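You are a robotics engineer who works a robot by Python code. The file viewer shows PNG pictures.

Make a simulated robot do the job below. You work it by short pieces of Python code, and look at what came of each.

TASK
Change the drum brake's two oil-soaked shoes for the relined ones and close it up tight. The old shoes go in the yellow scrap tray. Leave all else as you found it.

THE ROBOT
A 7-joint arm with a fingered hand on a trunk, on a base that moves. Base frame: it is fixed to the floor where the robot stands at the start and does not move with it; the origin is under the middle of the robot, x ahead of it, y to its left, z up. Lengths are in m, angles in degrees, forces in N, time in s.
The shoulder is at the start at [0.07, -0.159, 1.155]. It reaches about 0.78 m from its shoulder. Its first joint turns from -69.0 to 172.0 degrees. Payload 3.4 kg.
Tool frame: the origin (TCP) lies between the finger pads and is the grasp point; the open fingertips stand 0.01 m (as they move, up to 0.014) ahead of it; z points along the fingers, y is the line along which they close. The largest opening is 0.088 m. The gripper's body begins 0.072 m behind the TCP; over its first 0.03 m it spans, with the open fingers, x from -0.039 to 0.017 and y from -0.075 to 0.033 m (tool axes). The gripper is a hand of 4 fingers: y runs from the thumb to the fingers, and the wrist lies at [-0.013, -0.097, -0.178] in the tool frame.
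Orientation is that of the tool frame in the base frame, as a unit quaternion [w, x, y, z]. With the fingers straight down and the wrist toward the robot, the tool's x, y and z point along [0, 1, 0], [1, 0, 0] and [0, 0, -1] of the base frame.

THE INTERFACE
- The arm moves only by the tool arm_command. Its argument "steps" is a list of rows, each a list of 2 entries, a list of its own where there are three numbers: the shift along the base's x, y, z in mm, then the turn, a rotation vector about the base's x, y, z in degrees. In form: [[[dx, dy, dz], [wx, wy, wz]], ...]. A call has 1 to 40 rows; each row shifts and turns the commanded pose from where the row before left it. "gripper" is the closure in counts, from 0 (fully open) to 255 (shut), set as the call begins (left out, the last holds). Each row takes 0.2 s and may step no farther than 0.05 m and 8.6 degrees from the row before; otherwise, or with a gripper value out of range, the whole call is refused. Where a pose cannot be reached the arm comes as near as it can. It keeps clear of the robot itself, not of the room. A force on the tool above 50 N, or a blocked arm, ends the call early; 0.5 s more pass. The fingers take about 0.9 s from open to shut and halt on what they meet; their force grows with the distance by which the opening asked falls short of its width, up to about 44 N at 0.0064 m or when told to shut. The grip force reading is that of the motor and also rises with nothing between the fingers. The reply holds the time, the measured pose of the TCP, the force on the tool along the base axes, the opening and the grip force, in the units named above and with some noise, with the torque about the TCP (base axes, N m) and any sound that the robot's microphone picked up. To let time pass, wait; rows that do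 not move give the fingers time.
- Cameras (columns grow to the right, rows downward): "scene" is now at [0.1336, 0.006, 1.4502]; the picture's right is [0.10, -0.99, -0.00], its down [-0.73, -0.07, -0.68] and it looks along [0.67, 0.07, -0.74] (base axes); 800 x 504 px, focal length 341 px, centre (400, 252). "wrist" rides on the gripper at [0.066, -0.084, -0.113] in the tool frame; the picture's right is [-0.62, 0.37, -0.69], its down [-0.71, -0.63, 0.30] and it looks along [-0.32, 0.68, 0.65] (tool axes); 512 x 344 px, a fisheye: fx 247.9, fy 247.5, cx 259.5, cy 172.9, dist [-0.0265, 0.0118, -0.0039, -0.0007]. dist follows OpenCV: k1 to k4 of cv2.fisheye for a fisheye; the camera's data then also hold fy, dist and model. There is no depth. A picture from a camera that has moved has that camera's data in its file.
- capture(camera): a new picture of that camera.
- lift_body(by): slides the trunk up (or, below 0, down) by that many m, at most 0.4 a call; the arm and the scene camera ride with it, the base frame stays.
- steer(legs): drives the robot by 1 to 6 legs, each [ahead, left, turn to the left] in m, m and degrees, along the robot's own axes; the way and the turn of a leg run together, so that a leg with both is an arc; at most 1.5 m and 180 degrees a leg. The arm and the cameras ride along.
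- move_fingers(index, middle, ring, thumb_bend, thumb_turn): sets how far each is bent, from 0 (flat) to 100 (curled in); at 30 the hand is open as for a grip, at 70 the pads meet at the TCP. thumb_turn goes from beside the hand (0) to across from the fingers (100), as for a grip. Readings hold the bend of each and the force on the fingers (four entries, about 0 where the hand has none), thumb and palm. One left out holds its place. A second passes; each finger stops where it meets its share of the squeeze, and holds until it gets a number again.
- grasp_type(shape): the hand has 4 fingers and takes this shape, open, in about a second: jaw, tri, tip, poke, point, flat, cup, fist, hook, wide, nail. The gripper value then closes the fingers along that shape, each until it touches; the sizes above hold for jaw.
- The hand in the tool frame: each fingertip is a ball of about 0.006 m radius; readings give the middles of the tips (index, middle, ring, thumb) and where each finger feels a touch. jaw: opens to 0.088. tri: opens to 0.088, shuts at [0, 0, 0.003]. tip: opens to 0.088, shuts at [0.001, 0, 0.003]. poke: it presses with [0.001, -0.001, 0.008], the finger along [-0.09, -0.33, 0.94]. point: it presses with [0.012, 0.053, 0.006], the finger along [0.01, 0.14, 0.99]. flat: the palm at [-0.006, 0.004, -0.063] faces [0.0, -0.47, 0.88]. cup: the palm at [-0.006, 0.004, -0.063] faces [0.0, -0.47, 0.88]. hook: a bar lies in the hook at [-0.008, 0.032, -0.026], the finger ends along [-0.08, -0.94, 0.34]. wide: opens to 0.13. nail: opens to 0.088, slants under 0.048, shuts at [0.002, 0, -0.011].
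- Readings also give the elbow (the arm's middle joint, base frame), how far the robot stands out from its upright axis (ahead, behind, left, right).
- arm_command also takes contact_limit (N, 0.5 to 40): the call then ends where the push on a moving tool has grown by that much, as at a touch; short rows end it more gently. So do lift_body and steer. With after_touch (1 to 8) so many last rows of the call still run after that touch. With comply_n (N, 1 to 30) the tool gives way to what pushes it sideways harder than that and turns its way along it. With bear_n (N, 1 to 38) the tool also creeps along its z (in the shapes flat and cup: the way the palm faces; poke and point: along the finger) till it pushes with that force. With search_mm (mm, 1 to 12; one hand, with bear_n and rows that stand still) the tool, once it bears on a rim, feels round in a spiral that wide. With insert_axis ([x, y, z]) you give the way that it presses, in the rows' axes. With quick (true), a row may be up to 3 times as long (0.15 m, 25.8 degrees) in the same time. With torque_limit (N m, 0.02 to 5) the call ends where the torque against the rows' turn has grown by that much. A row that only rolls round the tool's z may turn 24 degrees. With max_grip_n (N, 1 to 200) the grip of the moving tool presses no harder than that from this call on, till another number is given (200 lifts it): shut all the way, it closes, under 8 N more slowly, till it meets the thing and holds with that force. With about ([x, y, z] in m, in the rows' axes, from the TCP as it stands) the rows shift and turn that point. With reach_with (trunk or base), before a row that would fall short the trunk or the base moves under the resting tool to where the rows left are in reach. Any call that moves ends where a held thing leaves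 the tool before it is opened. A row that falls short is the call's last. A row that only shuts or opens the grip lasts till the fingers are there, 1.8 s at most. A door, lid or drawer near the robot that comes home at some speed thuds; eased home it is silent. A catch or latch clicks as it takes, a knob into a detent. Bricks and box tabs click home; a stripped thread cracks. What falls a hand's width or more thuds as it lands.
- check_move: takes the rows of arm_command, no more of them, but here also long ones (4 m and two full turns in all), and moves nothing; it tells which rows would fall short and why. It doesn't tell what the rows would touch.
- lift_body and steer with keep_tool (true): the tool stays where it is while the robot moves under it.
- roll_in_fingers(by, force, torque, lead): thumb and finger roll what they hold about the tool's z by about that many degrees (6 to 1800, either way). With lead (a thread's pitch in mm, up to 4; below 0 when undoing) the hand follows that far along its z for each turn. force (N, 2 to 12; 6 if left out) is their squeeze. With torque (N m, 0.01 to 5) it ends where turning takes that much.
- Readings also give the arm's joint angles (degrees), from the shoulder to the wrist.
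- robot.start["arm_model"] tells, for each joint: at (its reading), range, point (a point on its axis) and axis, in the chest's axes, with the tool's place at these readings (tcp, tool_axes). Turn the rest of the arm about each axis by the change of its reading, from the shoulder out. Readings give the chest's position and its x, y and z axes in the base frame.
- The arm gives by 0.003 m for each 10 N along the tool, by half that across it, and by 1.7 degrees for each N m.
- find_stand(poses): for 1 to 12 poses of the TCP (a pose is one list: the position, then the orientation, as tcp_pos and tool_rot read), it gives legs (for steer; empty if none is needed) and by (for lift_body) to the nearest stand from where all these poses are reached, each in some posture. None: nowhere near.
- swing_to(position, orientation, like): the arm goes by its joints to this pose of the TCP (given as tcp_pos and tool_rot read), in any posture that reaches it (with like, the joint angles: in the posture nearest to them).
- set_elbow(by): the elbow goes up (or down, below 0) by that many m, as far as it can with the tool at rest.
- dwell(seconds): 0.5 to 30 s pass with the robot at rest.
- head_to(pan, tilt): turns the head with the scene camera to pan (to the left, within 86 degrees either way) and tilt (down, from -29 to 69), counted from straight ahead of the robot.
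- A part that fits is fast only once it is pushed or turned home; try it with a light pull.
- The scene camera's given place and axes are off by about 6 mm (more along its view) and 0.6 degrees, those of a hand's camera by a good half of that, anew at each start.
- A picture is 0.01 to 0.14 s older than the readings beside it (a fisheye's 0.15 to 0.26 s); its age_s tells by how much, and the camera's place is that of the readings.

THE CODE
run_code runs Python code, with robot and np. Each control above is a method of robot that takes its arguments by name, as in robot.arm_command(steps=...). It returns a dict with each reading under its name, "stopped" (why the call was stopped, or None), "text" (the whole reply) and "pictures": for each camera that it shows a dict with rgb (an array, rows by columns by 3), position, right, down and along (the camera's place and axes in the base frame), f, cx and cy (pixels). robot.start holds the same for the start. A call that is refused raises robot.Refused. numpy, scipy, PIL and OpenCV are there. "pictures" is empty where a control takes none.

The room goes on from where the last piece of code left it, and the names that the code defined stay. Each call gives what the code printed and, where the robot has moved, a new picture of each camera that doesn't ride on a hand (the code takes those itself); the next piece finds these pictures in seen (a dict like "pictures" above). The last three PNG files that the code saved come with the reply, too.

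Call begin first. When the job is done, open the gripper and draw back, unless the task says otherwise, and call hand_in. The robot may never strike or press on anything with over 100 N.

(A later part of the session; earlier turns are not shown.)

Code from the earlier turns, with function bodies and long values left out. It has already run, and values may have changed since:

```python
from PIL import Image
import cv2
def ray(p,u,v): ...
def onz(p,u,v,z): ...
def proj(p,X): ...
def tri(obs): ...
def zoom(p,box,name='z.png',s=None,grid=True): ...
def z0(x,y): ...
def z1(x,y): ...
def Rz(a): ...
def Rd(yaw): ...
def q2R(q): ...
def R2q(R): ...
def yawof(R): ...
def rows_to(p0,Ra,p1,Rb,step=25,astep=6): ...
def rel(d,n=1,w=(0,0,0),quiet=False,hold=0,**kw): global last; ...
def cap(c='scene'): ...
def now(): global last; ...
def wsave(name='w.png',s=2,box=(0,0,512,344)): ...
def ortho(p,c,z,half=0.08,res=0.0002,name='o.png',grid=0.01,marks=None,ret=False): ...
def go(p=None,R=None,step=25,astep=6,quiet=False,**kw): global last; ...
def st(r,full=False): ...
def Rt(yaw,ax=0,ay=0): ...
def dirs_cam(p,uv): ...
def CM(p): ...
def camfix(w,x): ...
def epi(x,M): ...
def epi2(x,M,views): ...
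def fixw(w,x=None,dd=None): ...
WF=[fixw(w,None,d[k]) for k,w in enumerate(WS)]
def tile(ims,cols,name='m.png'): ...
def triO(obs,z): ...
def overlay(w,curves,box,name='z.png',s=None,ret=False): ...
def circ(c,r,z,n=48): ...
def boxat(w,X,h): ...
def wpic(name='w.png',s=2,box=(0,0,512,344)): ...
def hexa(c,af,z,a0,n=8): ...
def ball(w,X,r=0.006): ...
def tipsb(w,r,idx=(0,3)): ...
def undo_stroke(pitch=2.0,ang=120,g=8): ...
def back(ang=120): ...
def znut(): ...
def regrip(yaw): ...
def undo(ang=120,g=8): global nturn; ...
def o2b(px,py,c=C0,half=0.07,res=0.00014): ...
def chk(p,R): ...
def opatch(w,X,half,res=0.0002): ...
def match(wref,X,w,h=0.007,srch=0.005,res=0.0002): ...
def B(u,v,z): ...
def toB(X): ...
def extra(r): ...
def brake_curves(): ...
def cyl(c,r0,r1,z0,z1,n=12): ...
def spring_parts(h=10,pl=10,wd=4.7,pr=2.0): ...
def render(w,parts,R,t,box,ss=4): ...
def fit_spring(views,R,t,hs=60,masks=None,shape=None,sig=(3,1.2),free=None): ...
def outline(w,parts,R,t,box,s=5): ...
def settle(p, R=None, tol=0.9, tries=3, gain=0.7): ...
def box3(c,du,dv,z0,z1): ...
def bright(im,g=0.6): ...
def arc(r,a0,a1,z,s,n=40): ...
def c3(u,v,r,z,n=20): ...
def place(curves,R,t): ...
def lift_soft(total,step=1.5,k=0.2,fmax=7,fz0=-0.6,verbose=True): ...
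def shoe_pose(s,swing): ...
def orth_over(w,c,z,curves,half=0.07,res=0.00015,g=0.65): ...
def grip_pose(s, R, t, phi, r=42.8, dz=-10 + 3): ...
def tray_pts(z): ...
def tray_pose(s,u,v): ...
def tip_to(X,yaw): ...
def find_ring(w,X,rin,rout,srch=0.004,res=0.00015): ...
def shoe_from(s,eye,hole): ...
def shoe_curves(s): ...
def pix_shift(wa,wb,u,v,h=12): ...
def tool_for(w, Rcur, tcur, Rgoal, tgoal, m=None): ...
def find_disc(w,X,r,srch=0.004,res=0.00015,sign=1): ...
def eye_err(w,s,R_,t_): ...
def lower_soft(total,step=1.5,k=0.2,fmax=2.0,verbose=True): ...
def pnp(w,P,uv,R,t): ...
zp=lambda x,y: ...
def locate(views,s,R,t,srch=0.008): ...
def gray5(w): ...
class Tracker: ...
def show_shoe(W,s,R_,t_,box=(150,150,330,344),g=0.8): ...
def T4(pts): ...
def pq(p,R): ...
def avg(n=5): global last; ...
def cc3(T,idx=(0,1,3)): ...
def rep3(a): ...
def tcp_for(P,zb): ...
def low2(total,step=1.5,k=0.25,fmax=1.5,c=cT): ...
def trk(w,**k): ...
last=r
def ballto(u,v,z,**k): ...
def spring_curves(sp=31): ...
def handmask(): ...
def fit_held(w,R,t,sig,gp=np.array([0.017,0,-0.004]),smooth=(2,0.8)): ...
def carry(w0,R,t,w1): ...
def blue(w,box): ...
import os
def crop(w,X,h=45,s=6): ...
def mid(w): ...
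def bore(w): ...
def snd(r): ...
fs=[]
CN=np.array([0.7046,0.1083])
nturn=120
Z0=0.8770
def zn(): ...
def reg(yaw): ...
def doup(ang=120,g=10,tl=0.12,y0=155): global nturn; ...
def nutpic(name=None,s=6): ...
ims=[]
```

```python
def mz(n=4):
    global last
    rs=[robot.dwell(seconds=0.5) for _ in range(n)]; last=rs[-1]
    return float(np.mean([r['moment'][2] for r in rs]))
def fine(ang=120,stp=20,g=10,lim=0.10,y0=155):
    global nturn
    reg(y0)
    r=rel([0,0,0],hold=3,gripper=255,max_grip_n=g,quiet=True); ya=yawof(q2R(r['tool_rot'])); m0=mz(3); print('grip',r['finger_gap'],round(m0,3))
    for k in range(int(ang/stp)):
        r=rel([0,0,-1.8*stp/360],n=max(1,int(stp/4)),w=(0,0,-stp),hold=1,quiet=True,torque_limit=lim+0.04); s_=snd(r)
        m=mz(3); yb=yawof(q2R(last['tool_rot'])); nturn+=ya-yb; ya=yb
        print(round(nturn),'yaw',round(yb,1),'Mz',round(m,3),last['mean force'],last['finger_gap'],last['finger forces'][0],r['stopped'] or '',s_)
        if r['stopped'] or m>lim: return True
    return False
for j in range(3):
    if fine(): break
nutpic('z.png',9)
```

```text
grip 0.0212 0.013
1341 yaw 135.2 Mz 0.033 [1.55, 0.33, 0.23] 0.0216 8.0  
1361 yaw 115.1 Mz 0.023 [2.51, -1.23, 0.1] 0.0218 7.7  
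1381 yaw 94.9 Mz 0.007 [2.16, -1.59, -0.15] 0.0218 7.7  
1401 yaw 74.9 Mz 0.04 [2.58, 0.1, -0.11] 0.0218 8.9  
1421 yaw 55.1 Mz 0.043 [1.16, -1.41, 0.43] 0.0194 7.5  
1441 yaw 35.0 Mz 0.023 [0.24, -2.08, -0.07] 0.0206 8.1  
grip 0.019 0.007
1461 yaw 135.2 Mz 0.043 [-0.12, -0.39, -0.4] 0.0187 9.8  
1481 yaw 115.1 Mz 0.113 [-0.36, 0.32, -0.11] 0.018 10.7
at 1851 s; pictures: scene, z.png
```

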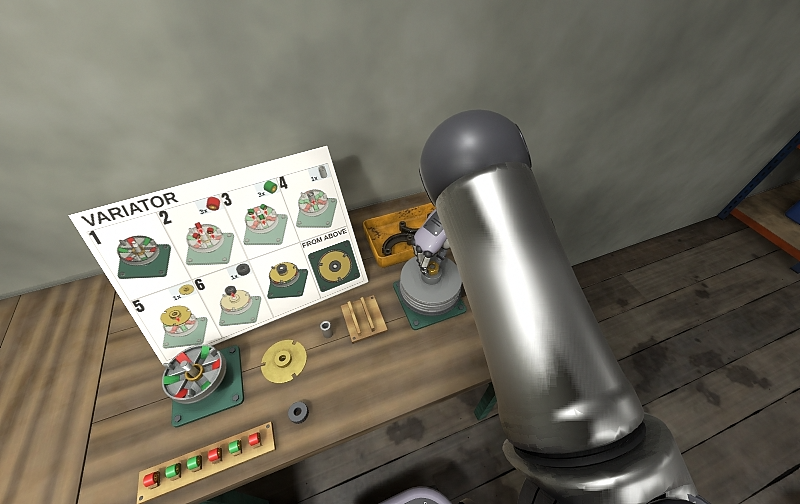

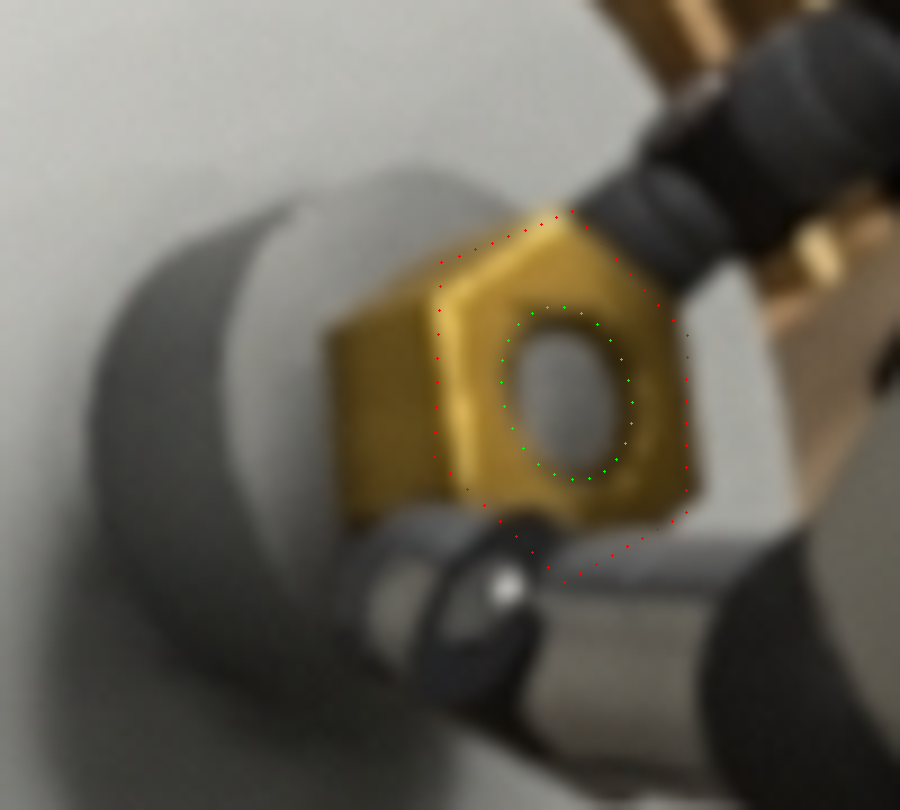

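```python
def nutang(w,z=0.872,show=None):
    res=0.0001; h=0.02
    im=ortho(w,CN,z,half=h,res=res,name=None,grid=0,ret=True).astype(np.float32)
    g=cv2.GaussianBlur(im,(0,0),4)
    gx=np.stack([cv2.Sobel(g[...,c],cv2.CV_32F,1,0) for c in range(3)],-1); gy=np.stack([cv2.Sobel(g[...,c],cv2.CV_32F,0,1) for c in range(3)],-1)
    best=None
    for dx in np.arange(-2.5,2.6,0.25):
        for dy in np.arange(-2.5,2.6,0.25):
            A=np.arange(0,60,0.5)[:,None,None]+60*np.arange(6)[None,:,None]; t=np.linspace(-4.5,4.5,9)[None,None,:]
            ca,sa=np.cos(np.radians(A)),np.sin(np.radians(A))
            X=dx+11.8*ca-t*sa; Y=dy+11.8*sa+t*ca
            I=np.round(200-X*10).astype(int); J=np.round(200-Y*10).astype(int)
            d=np.linalg.norm(-gy[I,J]*ca[...,None]-gx[I,J]*sa[...,None],axis=-1); e=np.linalg.norm(gy[I,J]*sa[...,None]-gx[I,J]*ca[...,None],axis=-1)
            s=(np.sqrt(d)-np.sqrt(e)).sum((1,2)); k=s.argmax()
            if best is None or s[k]>best[0]: best=(s[k],k*0.5,dx,dy)
    c=CN+np.array(best[2:])/1000
    return best[1],c
r=rel([0,0,0],hold=3,gripper=140)
w=wpic(None); an,c=nutang(w); print(an,c)
i1=overlay(w,[hexa(c,0.0236,0.872,an)],(190,175,290,265),None,s=7,ret=True)
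old=[]
for k,v in list(globals().items()):
    vs=v if isinstance(v,(list,tuple)) else [v]
    for i,x in enumerate(vs):
        if isinstance(x,dict) and 'rgb' in x and 'position' in x and x['rgb'].shape[0]==344 and x is not w:
            try:
                u_,v_=proj(x,np.array([[CN[0]+0.009,CN[1],0.872]]))[0]
                if 5<u_<500 and 5<v_<338:
                    p=x['rgb'][int(v_),int(u_)].astype(float)
                    if p[0]>1.7*p[2]+10 and p[1]>1.4*p[2]: old.append((k,i,np.round(x['position'],3).tolist()))
            except Exception: pass
print(old); print(sorted(os.listdir('pics'))[:20],len(os.listdir('pics')))
Image.fromarray(i1).save('z.png')
```

```text
t=1852.5 p=[0.7051, 0.1092, 0.8706] yaw=114.8 z=[-0.002  0.002 -1.   ] F=[-0.03, 0.18, -0.18] M=[0.02, 0.0, 0.02] gap=0.0396 gf=0.1 ff=[0.0, 0.0, 0.0, 0.0, 0.1, 0.1]  
8.0 [0.7044 0.1095]
[('W1', 0, [0.594, 0.126, 1.084]), ('WS', 0, [0.594, 0.126, 1.084]), ('WS', 1, [0.595, 0.125, 1.031]), ('WS', 2, [0.611, 0.053, 1.041]), ('WS', 4, [0.536, 0.146, 1.043]), ('WS', 5, [0.564, 0.203, 1.048]), ('WS', 6, [0.565, 0.202, 1.049]), ('WS', 7, [0.606, 0.102, 1.041]), ('WS', 8, [0.607, 0.105, 1.085]), ('WS', 9, [0.588, 0.05, 1.077]), ('WS', 14, [0.496, 0.179, 0.991]), ('x', 0, [0.493, 0.178, 0.955]), ('WF', 0, [0.59, 0.128, 1.084]), ('WF', 1, [0.591, 0.125, 1.033]), ('WF', 2, [0.608, 0.052, 1.042]), ('WF', 4, [0.532, 0.146, 1.044]), ('WF', 5, [0.562, 0.205, 1.05]), ('WF', 6, [0.562, 0.205, 1.05]), ('WF', 7, [0.604, 0.104, 1.043]), ('WF', 8, [0.604, 0.105, 1.087]), ('WF', 9, [0.585, 0.05, 1.079]), ('WF', 10, [0.519, 0.076, 1.017]), ('WF', 14, [0.494, 0.178, 0.992]), ('V2', 1, [0.528, 0.095, 0.955]), ('V2', 3, [0.508, 0.091, 0.942]), ('V2', 5, [0.493, 0.178, 0.955]), ('Wsp0', 0, [0.612, 0.16, 0.941]), ('w2',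 0, [0.699, 0.04, 0.934]), ('d2', 0, [0.632, -0.105, 0.958])]
['000_scene.json', '000_scene.png', '000_wrist.json', '000_wrist.png', '001_scene.json', '001_scene.png', '002_wrist.json', '002_wrist.png', '005_scene.json', '005_scene.png', '006_scene.json', '006_scene.png', '008_scene.json', '008_scene.png', '010_scene.json', '010_scene.png', '012_scene.json', '012_scene.png', '016_scene.json', '016_scene.png'] 1008
at 1853 s; pictures: scene, z.png
```

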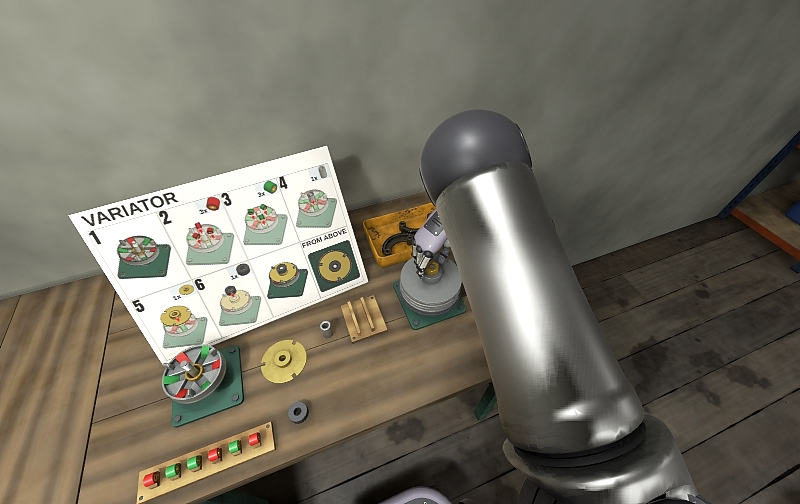

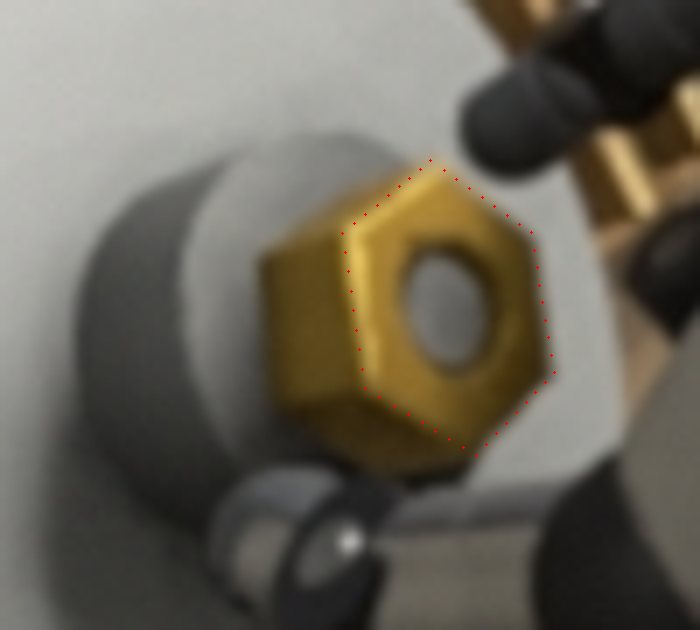

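```python
print('original',[nutang(WF[i])[0] for i in (0,1,7)])
reg(128)
r=rel([0,0,0],hold=5,gripper=255,max_grip_n=20); print(mz(4))
ims=[]
for k in range(8):
    r=rel([0,0,0],n=2,w=(0,0,-3),hold=1,quiet=True); s_=snd(r)
    m=mz(4); w=wpic(None); an,c=nutang(w)
    print('yaw',round(yawof(w['R']),1),'nut',an,'Mz',round(m,3),last['mean force'],last['finger_gap'],last['finger forces'][0],last['grasp_force'],r['stopped'] or '',s_)
    if m>0.2 or s_: break
tile([overlay(w,[hexa(c,0.0236,0.872,an)],(190,175,290,265),None,s=7,ret=True),crop(WF[7],[*CN,0.868],35,9)],2)
```

```text
original [np.float64(35.0), np.float64(35.0), np.float64(35.0)]
t=1858.0 p=[0.7045, 0.11, 0.8698] yaw=128.2 z=[-0.004  0.005 -1.   ] F=[-0.66, 0.34, 0.15] M=[0.04, 0.02, 0.01] gap=0.0152 gf=20.9 ff=[19.8, 0.0, 0.0, 0.1, 19.4, 0.0]  touch: [[-0.0009, 0.0115, 0.0041], -, -, [0.0001, -0.013, 0.0018]]
-0.0075
yaw 125.2 nut 5.0 Mz 0.053 [-1.0, -0.4, 0.14] 0.0151 19.8 20.3  
yaw 122.2 nut 7.5 Mz 0.058 [0.41, 2.08, 0.03] 0.0133 19.8 19.5  
yaw 119.3 nut 3.5 Mz 0.142 [2.14, 1.08, 0.36] 0.0138 19.9 19.8  
yaw 116.5 nut 58.5 Mz 0.155 [1.16, 1.27, 0.04] 0.0138 20.6 19.8  
yaw 113.5 nut 59.0 Mz 0.198 [-0.04, 1.77, -0.03] 0.0138 21.4 19.9  
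yaw 110.5 nut 57.0 Mz 0.215 [0.29, 1.84, 0.14] 0.0138 21.5 19.9
at 1880 s; pictures: scene, m.png
```

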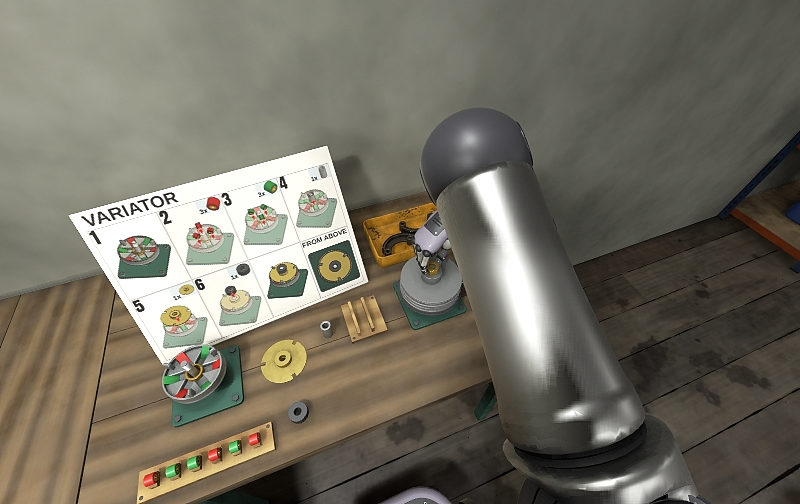

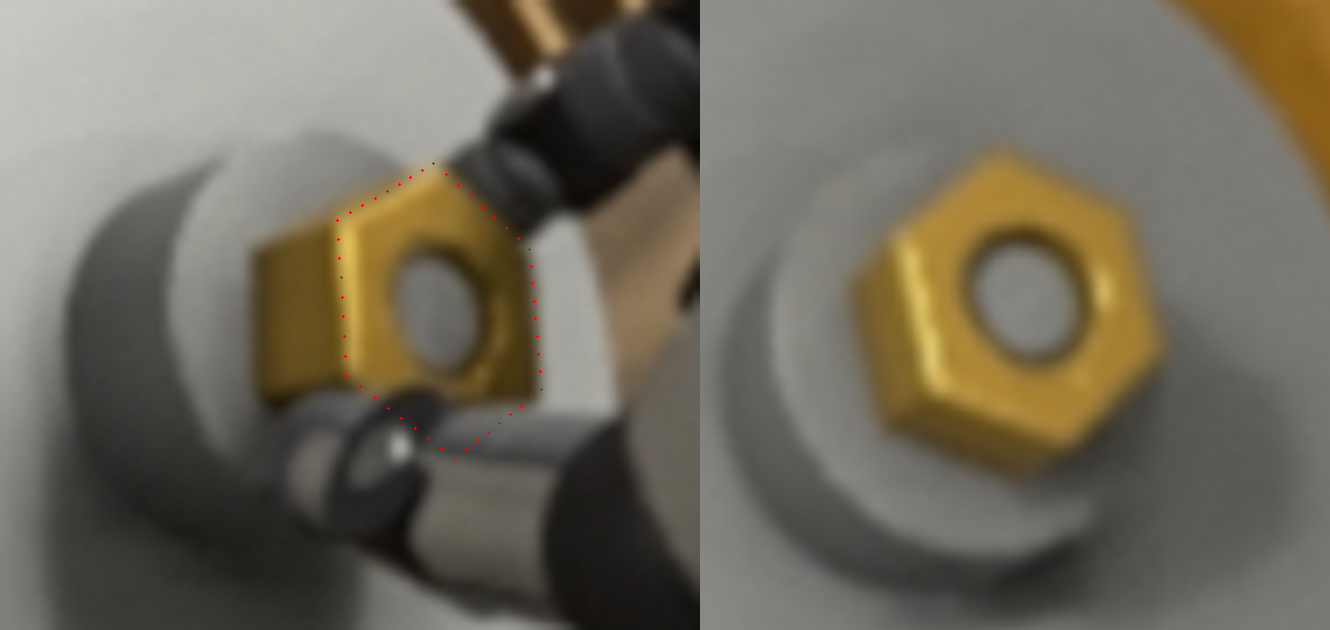

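```python
r=rel([0,0,0],hold=4,gripper=140)
angs=[]
for k in range(2):
    w=wpic(None); an,c=nutang(w); angs.append(an)
r=rel([0,0,30],n=3,hold=2)
for k in range(2):
    w2=wpic(None); an2,c2=nutang(w2); angs.append(an2)
print(angs)
tile([overlay(w,[hexa(c,0.0236,0.872,an)],(190,175,290,265),None,s=7,ret=True),overlay(w2,[hexa(c2,0.0236,0.872,an2)],(170,185,270,275),None,s=7,ret=True)],2)
```

```text
t=1881.9 p=[0.705, 0.1104, 0.871] yaw=110.1 z=[-0.003  0.006 -1.   ] F=[-0.06, 0.45, 0.21] M=[0.0, -0.01, 0.01] gap=0.0401 gf=0.0 ff=[0.0, 0.0, 0.1, 0.1, 0.0, 0.0]  
t=1884.1 p=[0.7034, 0.1089, 0.9011] yaw=110.1 z=[-0.003  0.004 -1.   ] F=[0.03, 0.09, -0.08] M=[0.01, 0.0, 0.0] gap=0.0401 gf=0.2 ff=[0.1, 0.0, 0.0, 0.0, 0.0, 0.0]  
[np.float64(55.5), np.float64(56.5), np.float64(55.5), np.float64(55.5)]
at 1885 s; pictures: scene, m.png
```

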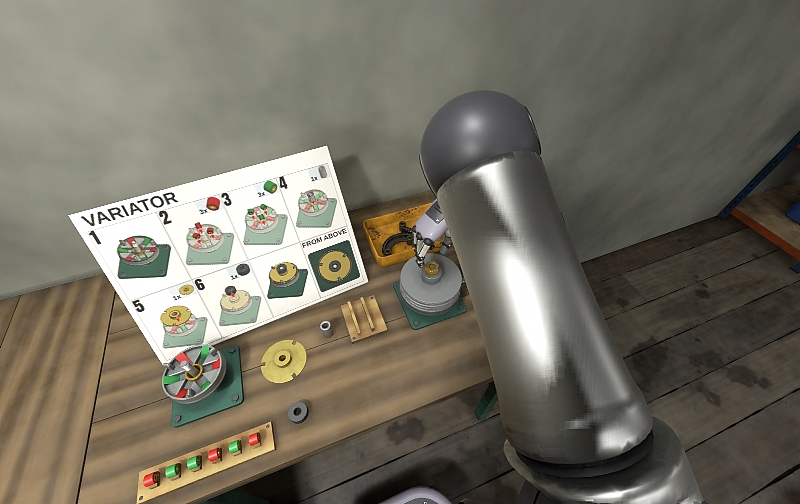

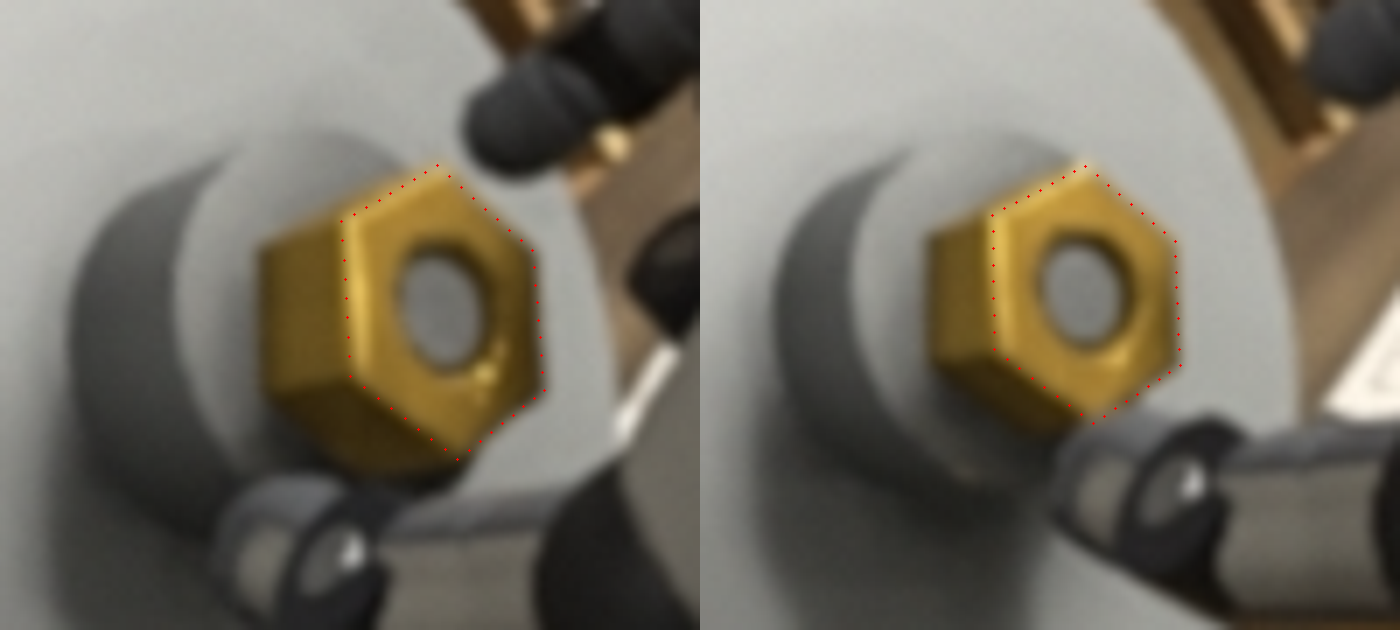

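```python
go([*CN,0.875],115.5,quiet=True); reg(115.5)
r=rel([0,0,0],hold=5,gripper=255,max_grip_n=20); print(mz(5))
for k in range(6):
    r=rel([0,0,0],n=2,w=(0,0,2.5),hold=1,quiet=True); s_=snd(r)
    m=mz(6); w=wpic(None); an,c=nutang(w)
    print('yaw',round(yawof(w['R']),1),'nut',an,'Mz',round(m,3),last['mean force'],last['finger_gap'],r['stopped'] or '',s_)
```

```text
!! off by 3.3 mm 0.3 deg 
t=1892.2 p=[0.7041, 0.107, 0.8705] yaw=116.0 z=[ 0.001  0.002 -1.   ] F=[0.25, 0.24, 0.0] M=[0.02, 0.01, 0.01] gap=0.019 gf=19.8 ff=[16.7, 0.0, 0.0, 0.1, 16.6, 0.1]  touch: [[0.0011, 0.0124, 0.0027], -, -, [0.0, -0.0105, 0.0016]]
-0.048
yaw 118.1 nut 51.5 Mz 0.0 [2.01, 0.55, 0.54] 0.0183  
yaw 120.5 nut 53.0 Mz -0.107 [0.09, -0.35, 0.48] 0.0184  
yaw 122.8 nut 52.0 Mz -0.192 [-0.54, -0.74, -0.29] 0.0184  
yaw 125.7 nut 8.0 Mz -0.17 [-2.57, -1.58, 0.17] 0.0181  
yaw 128.1 nut 9.0 Mz -0.015 [-0.06, -0.27, -0.16] 0.0181  
yaw 130.5 nut 10.0 Mz 0.015 [0.2, 1.63, 0.02] 0.0181
at 1920 s; pictures: scene
```

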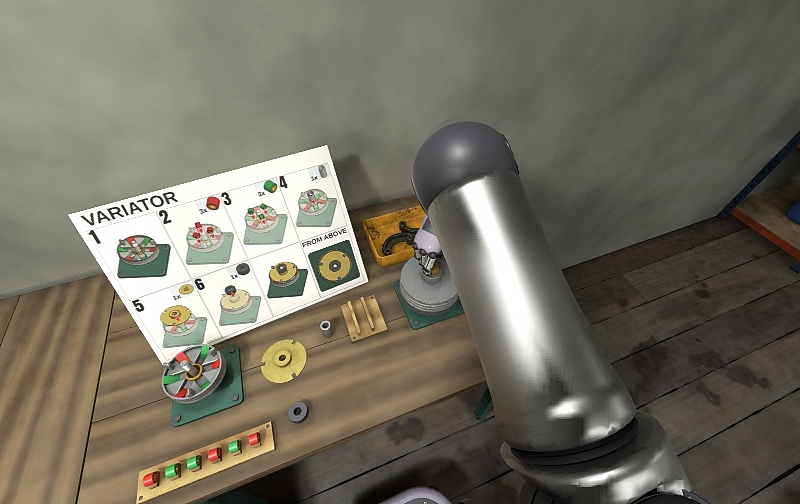

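```python
m=0
for k in range(16):
    stp=3 if m<0.16 else 1.5
    r=rel([0,0,0],n=2,w=(0,0,-stp),hold=1,quiet=True); s_=snd(r)
    m=mz(7); w=wpic(None); an,c=nutang(w)
    print('yaw',round(yawof(w['R']),1),'nut',an,'Mz',round(m,3),last['mean force'],last['finger_gap'],r['stopped'] or '',s_)
    if m>0.225 or s_: break
print(mz(8))
```

```text
yaw 127.9 nut 10.0 Mz 0.086 [0.08, 1.02, -0.21] 0.018  
yaw 125.0 nut 7.5 Mz 0.149 [-0.29, 1.55, -0.06] 0.018  
yaw 122.3 nut 4.5 Mz 0.2 [0.02, 1.29, 0.05] 0.018  
yaw 120.9 nut 3.0 Mz 0.179 [0.26, 1.89, 0.01] 0.0181  
yaw 118.9 nut 0.0 Mz 0.12 [0.73, 1.64, 0.01] 0.018  
yaw 116.1 nut 2.0 Mz 0.139 [0.54, 1.6, 0.3] 0.0181  
yaw 113.3 nut 3.0 Mz 0.22 [1.13, 0.15, 0.07] 0.0182  
yaw 111.7 nut 56.5 Mz 0.207 [2.77, 0.74, 0.57] 0.0182  
yaw 110.0 nut 0.5 Mz 0.229 [0.65, 1.96, 0.21] 0.0183  
0.22749999999999998
at 1968 s; pictures: scene
```

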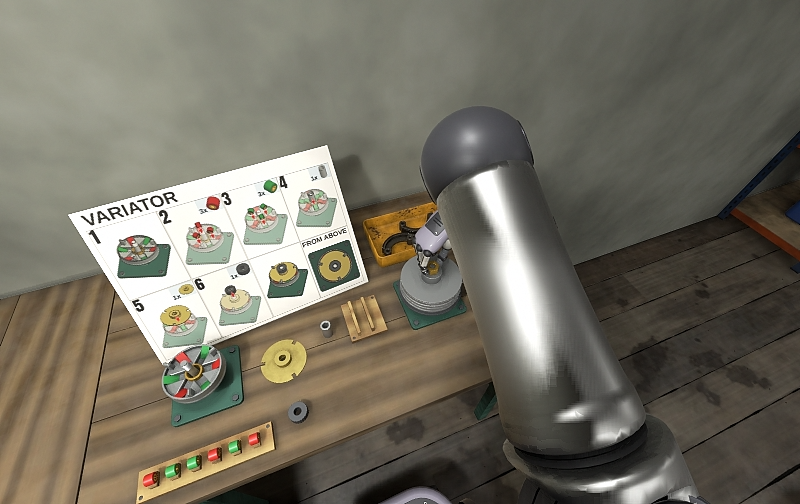

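```python
def freeang():
    rel([0,0,0],hold=4,gripper=140,quiet=True)
    rel([0,0,25],n=3,hold=1,quiet=True)
    A=[nutang(wpic(None))[0] for k in range(2)]
    print('nut angle',A); return float(np.mean(A))
a0=freeang()
y0=120+((a0+30)%60-30)
go([*CN,0.876],y0,quiet=True); reg(y0); settle(np.array([*CN,0.8712]),tol=0.8)
r=rel([0,0,0],hold=5,gripper=255,max_grip_n=24); print(mz(5))
for k in range(10):
    r=rel([0,0,0],n=2,w=(0,0,-2),hold=1,quiet=True); s_=snd(r)
    m=mz(7)
    print('yaw',round(yawof(q2R(last['tool_rot'])),1),'Mz',round(m,3),last['mean force'],last['finger_gap'],r['stopped'] or '',s_)
    if m>0.26 or s_: break
a1=freeang()
```

```text
nut angle [np.float64(59.5), np.float64(59.5)]
settled, err [ 0.7 -0.   0.7] yaw 119.4
t=1982.7 p=[0.7047, 0.1085, 0.8704] yaw=119.4 z=[ 0.001  0.002 -1.   ] F=[-0.39, 0.01, 0.26] M=[0.01, -0.01, 0.0] gap=0.0171 gf=24.1 ff=[23.1, 0.0, 0.0, 0.0, 23.1, 0.0]  touch: [[-0.0001, 0.0115, 0.003], -, -, [0.0, -0.0117, 0.0018]]
0.026000000000000002
yaw 117.9 Mz 0.017 [-0.18, -1.12, 0.44] 0.0161  
yaw 115.9 Mz 0.081 [-0.33, -0.33, -0.1] 0.016  
yaw 113.9 Mz 0.146 [-0.83, 1.37, -0.35] 0.016  
yaw 111.9 Mz 0.194 [0.04, -0.29, 0.03] 0.0159  
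yaw 110.1 Mz 0.203 [-0.61, -0.74, -0.05] 0.0159  
yaw 107.9 Mz 0.231 [-0.38, 1.66, 0.01] 0.0161  
yaw 106.0 Mz 0.231 [-0.91, 1.47, -0.04] 0.0161  
yaw 103.9 Mz 0.257 [0.69, -1.59, 0.37] 0.0152  
yaw 101.9 Mz 0.24 [-0.29, -0.71, -0.28] 0.0156  
yaw 100.1 Mz 0.247 [-0.69, -0.25, 0.17] 0.0153  
nut angle [np.float64(50.0), np.float64(49.5)]
at 2033 s; pictures: scene
```

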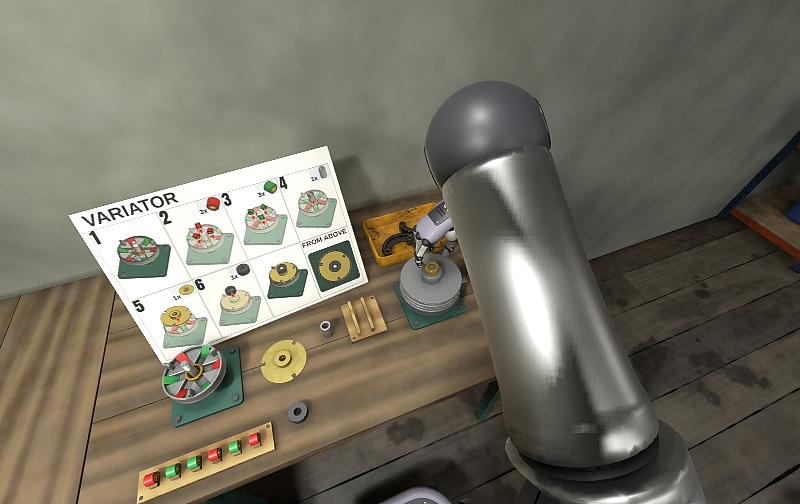

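```python
r=go(np.array([0.69,0.11,0.95]),Rd(80))
r=robot.grasp_type(shape='jaw'); r=rel([0,0,0],hold=3,gripper=0)
r=go(np.array([0.72,0.05,0.96]),Rd(35))
f1=wpic('w.png')
r=go(np.array([0.60,0.03,0.90]),Rd(20))
f2=wpic(None)
r=go(np.array([0.56,-0.08,0.98]),Rd(20))
sc=robot.capture(camera='scene')['pictures']['scene']
s0=robot.start['pictures']['scene']
tile([ortho(p,(0.70,0.22),0.765,half=0.40,res=0.001,grid=0.1,name=None,ret=True) for p in (s0,sc)],2)
Image.fromarray(bright(crop(f2,B(0,0,0.82),80,6),0.8)).save('z.png')
```

```text
t=2034.8 p=[0.6895, 0.1098, 0.948] yaw=80.0 z=[-0.006  0.003 -1.   ] F=[-0.5, 0.3, -0.1] M=[-0.02, 0.0, 0.0] gap=0.0391 gf=0.0 ff=[0.1, 0.1, 0.0, 0.0, 0.1, 0.0]  
t=2036.7 p=[0.6895, 0.1103, 0.9481] yaw=80.1 z=[-0.004  0.    -1.   ] F=[-0.14, 0.11, 0.13] M=[0.0, 0.0, 0.0] gap=0.0873 gf=0.1 ff=[0.1, 0.0, 0.0, 0.1, 0.1, 0.1]  
t=2039.3 p=[0.7201, 0.0514, 0.9608] yaw=35.0 z=[-0.001  0.003 -1.   ] F=[-0.1, 0.1, 0.3] M=[0.01, -0.01, -0.01] gap=0.0873 gf=0.1 ff=[0.0, 0.1, 0.0, 0.1, 0.0, 0.0]  
t=2042.1 p=[0.5998, 0.0286, 0.8998] yaw=20.1 z=[ 0.004 -0.005 -1.   ] F=[-0.8, 0.3, -0.2] M=[0.0, 0.0, -0.01] gap=0.0873 gf=0.1 ff=[0.0, 0.0, 0.1, 0.1, 0.0, 0.0]  
t=2045.2 p=[0.5614, -0.0819, 0.9798] yaw=19.8 z=[-0.006  0.002 -1.   ] F=[1.1, 0.1, 0.2] M=[0.06, 0.01, 0.02] gap=0.0873 gf=0.0 ff=[0.0, 0.0, 0.0, 0.1, 0.0, 0.1]
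at 2045 s; pictures: scene, w.png, m.png, z.png
```

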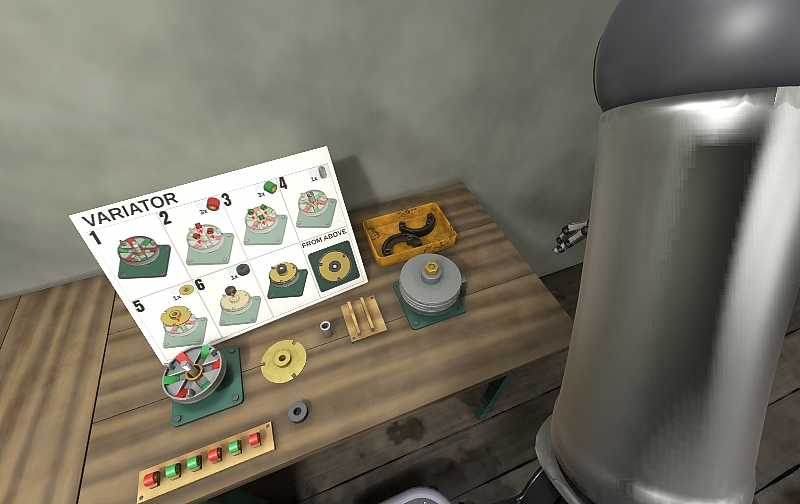

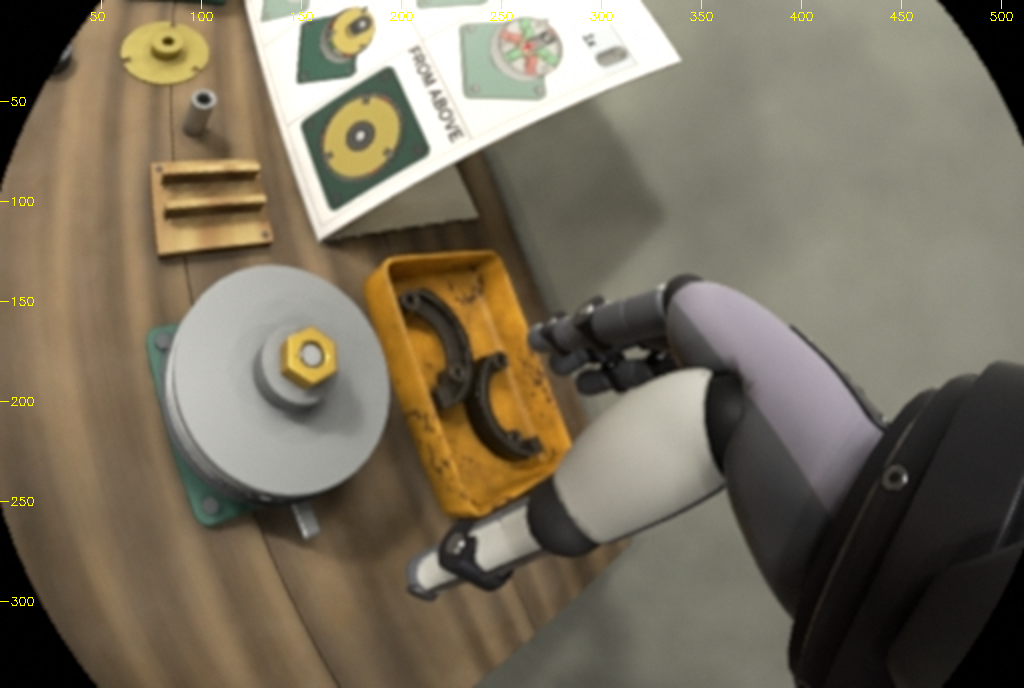

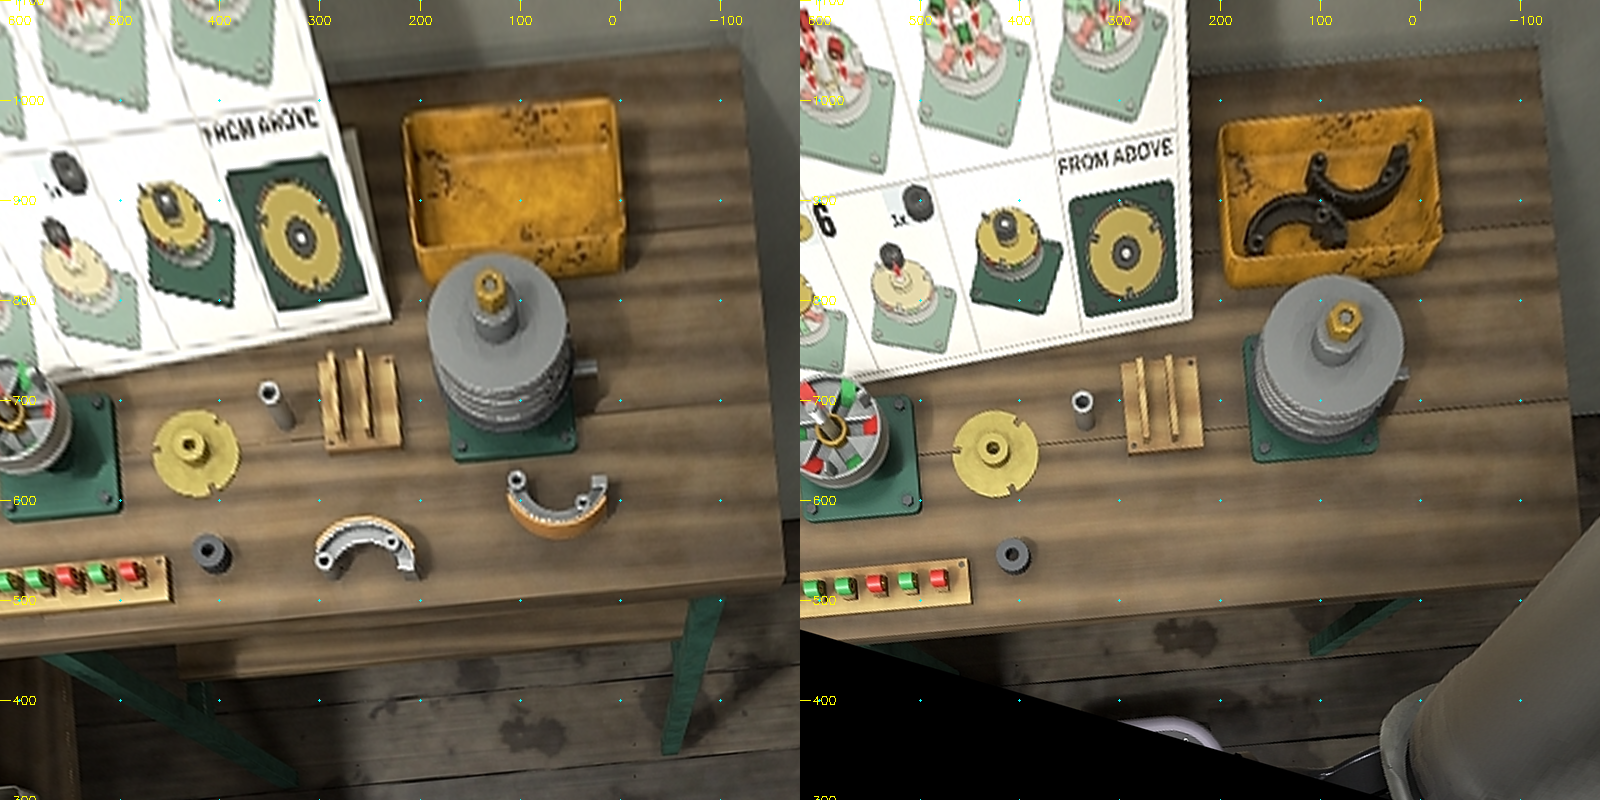

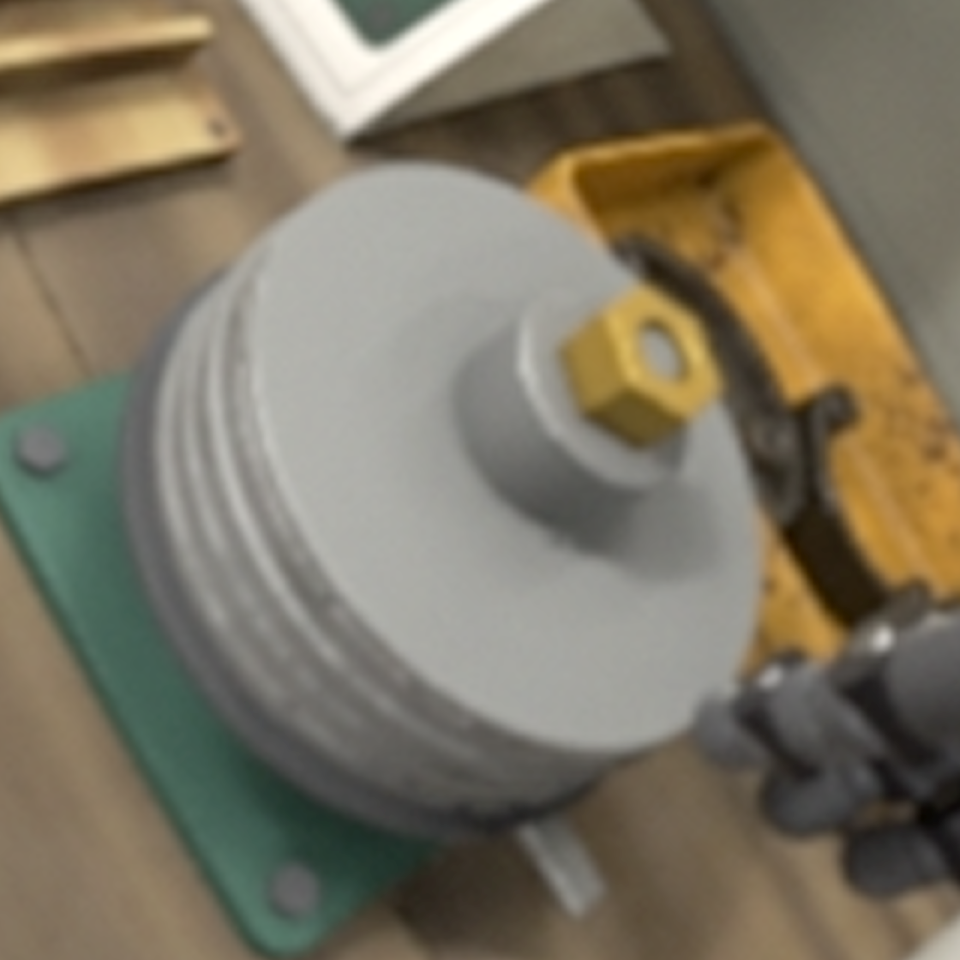

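Request:
hand_in()

```text
Handed in.
```

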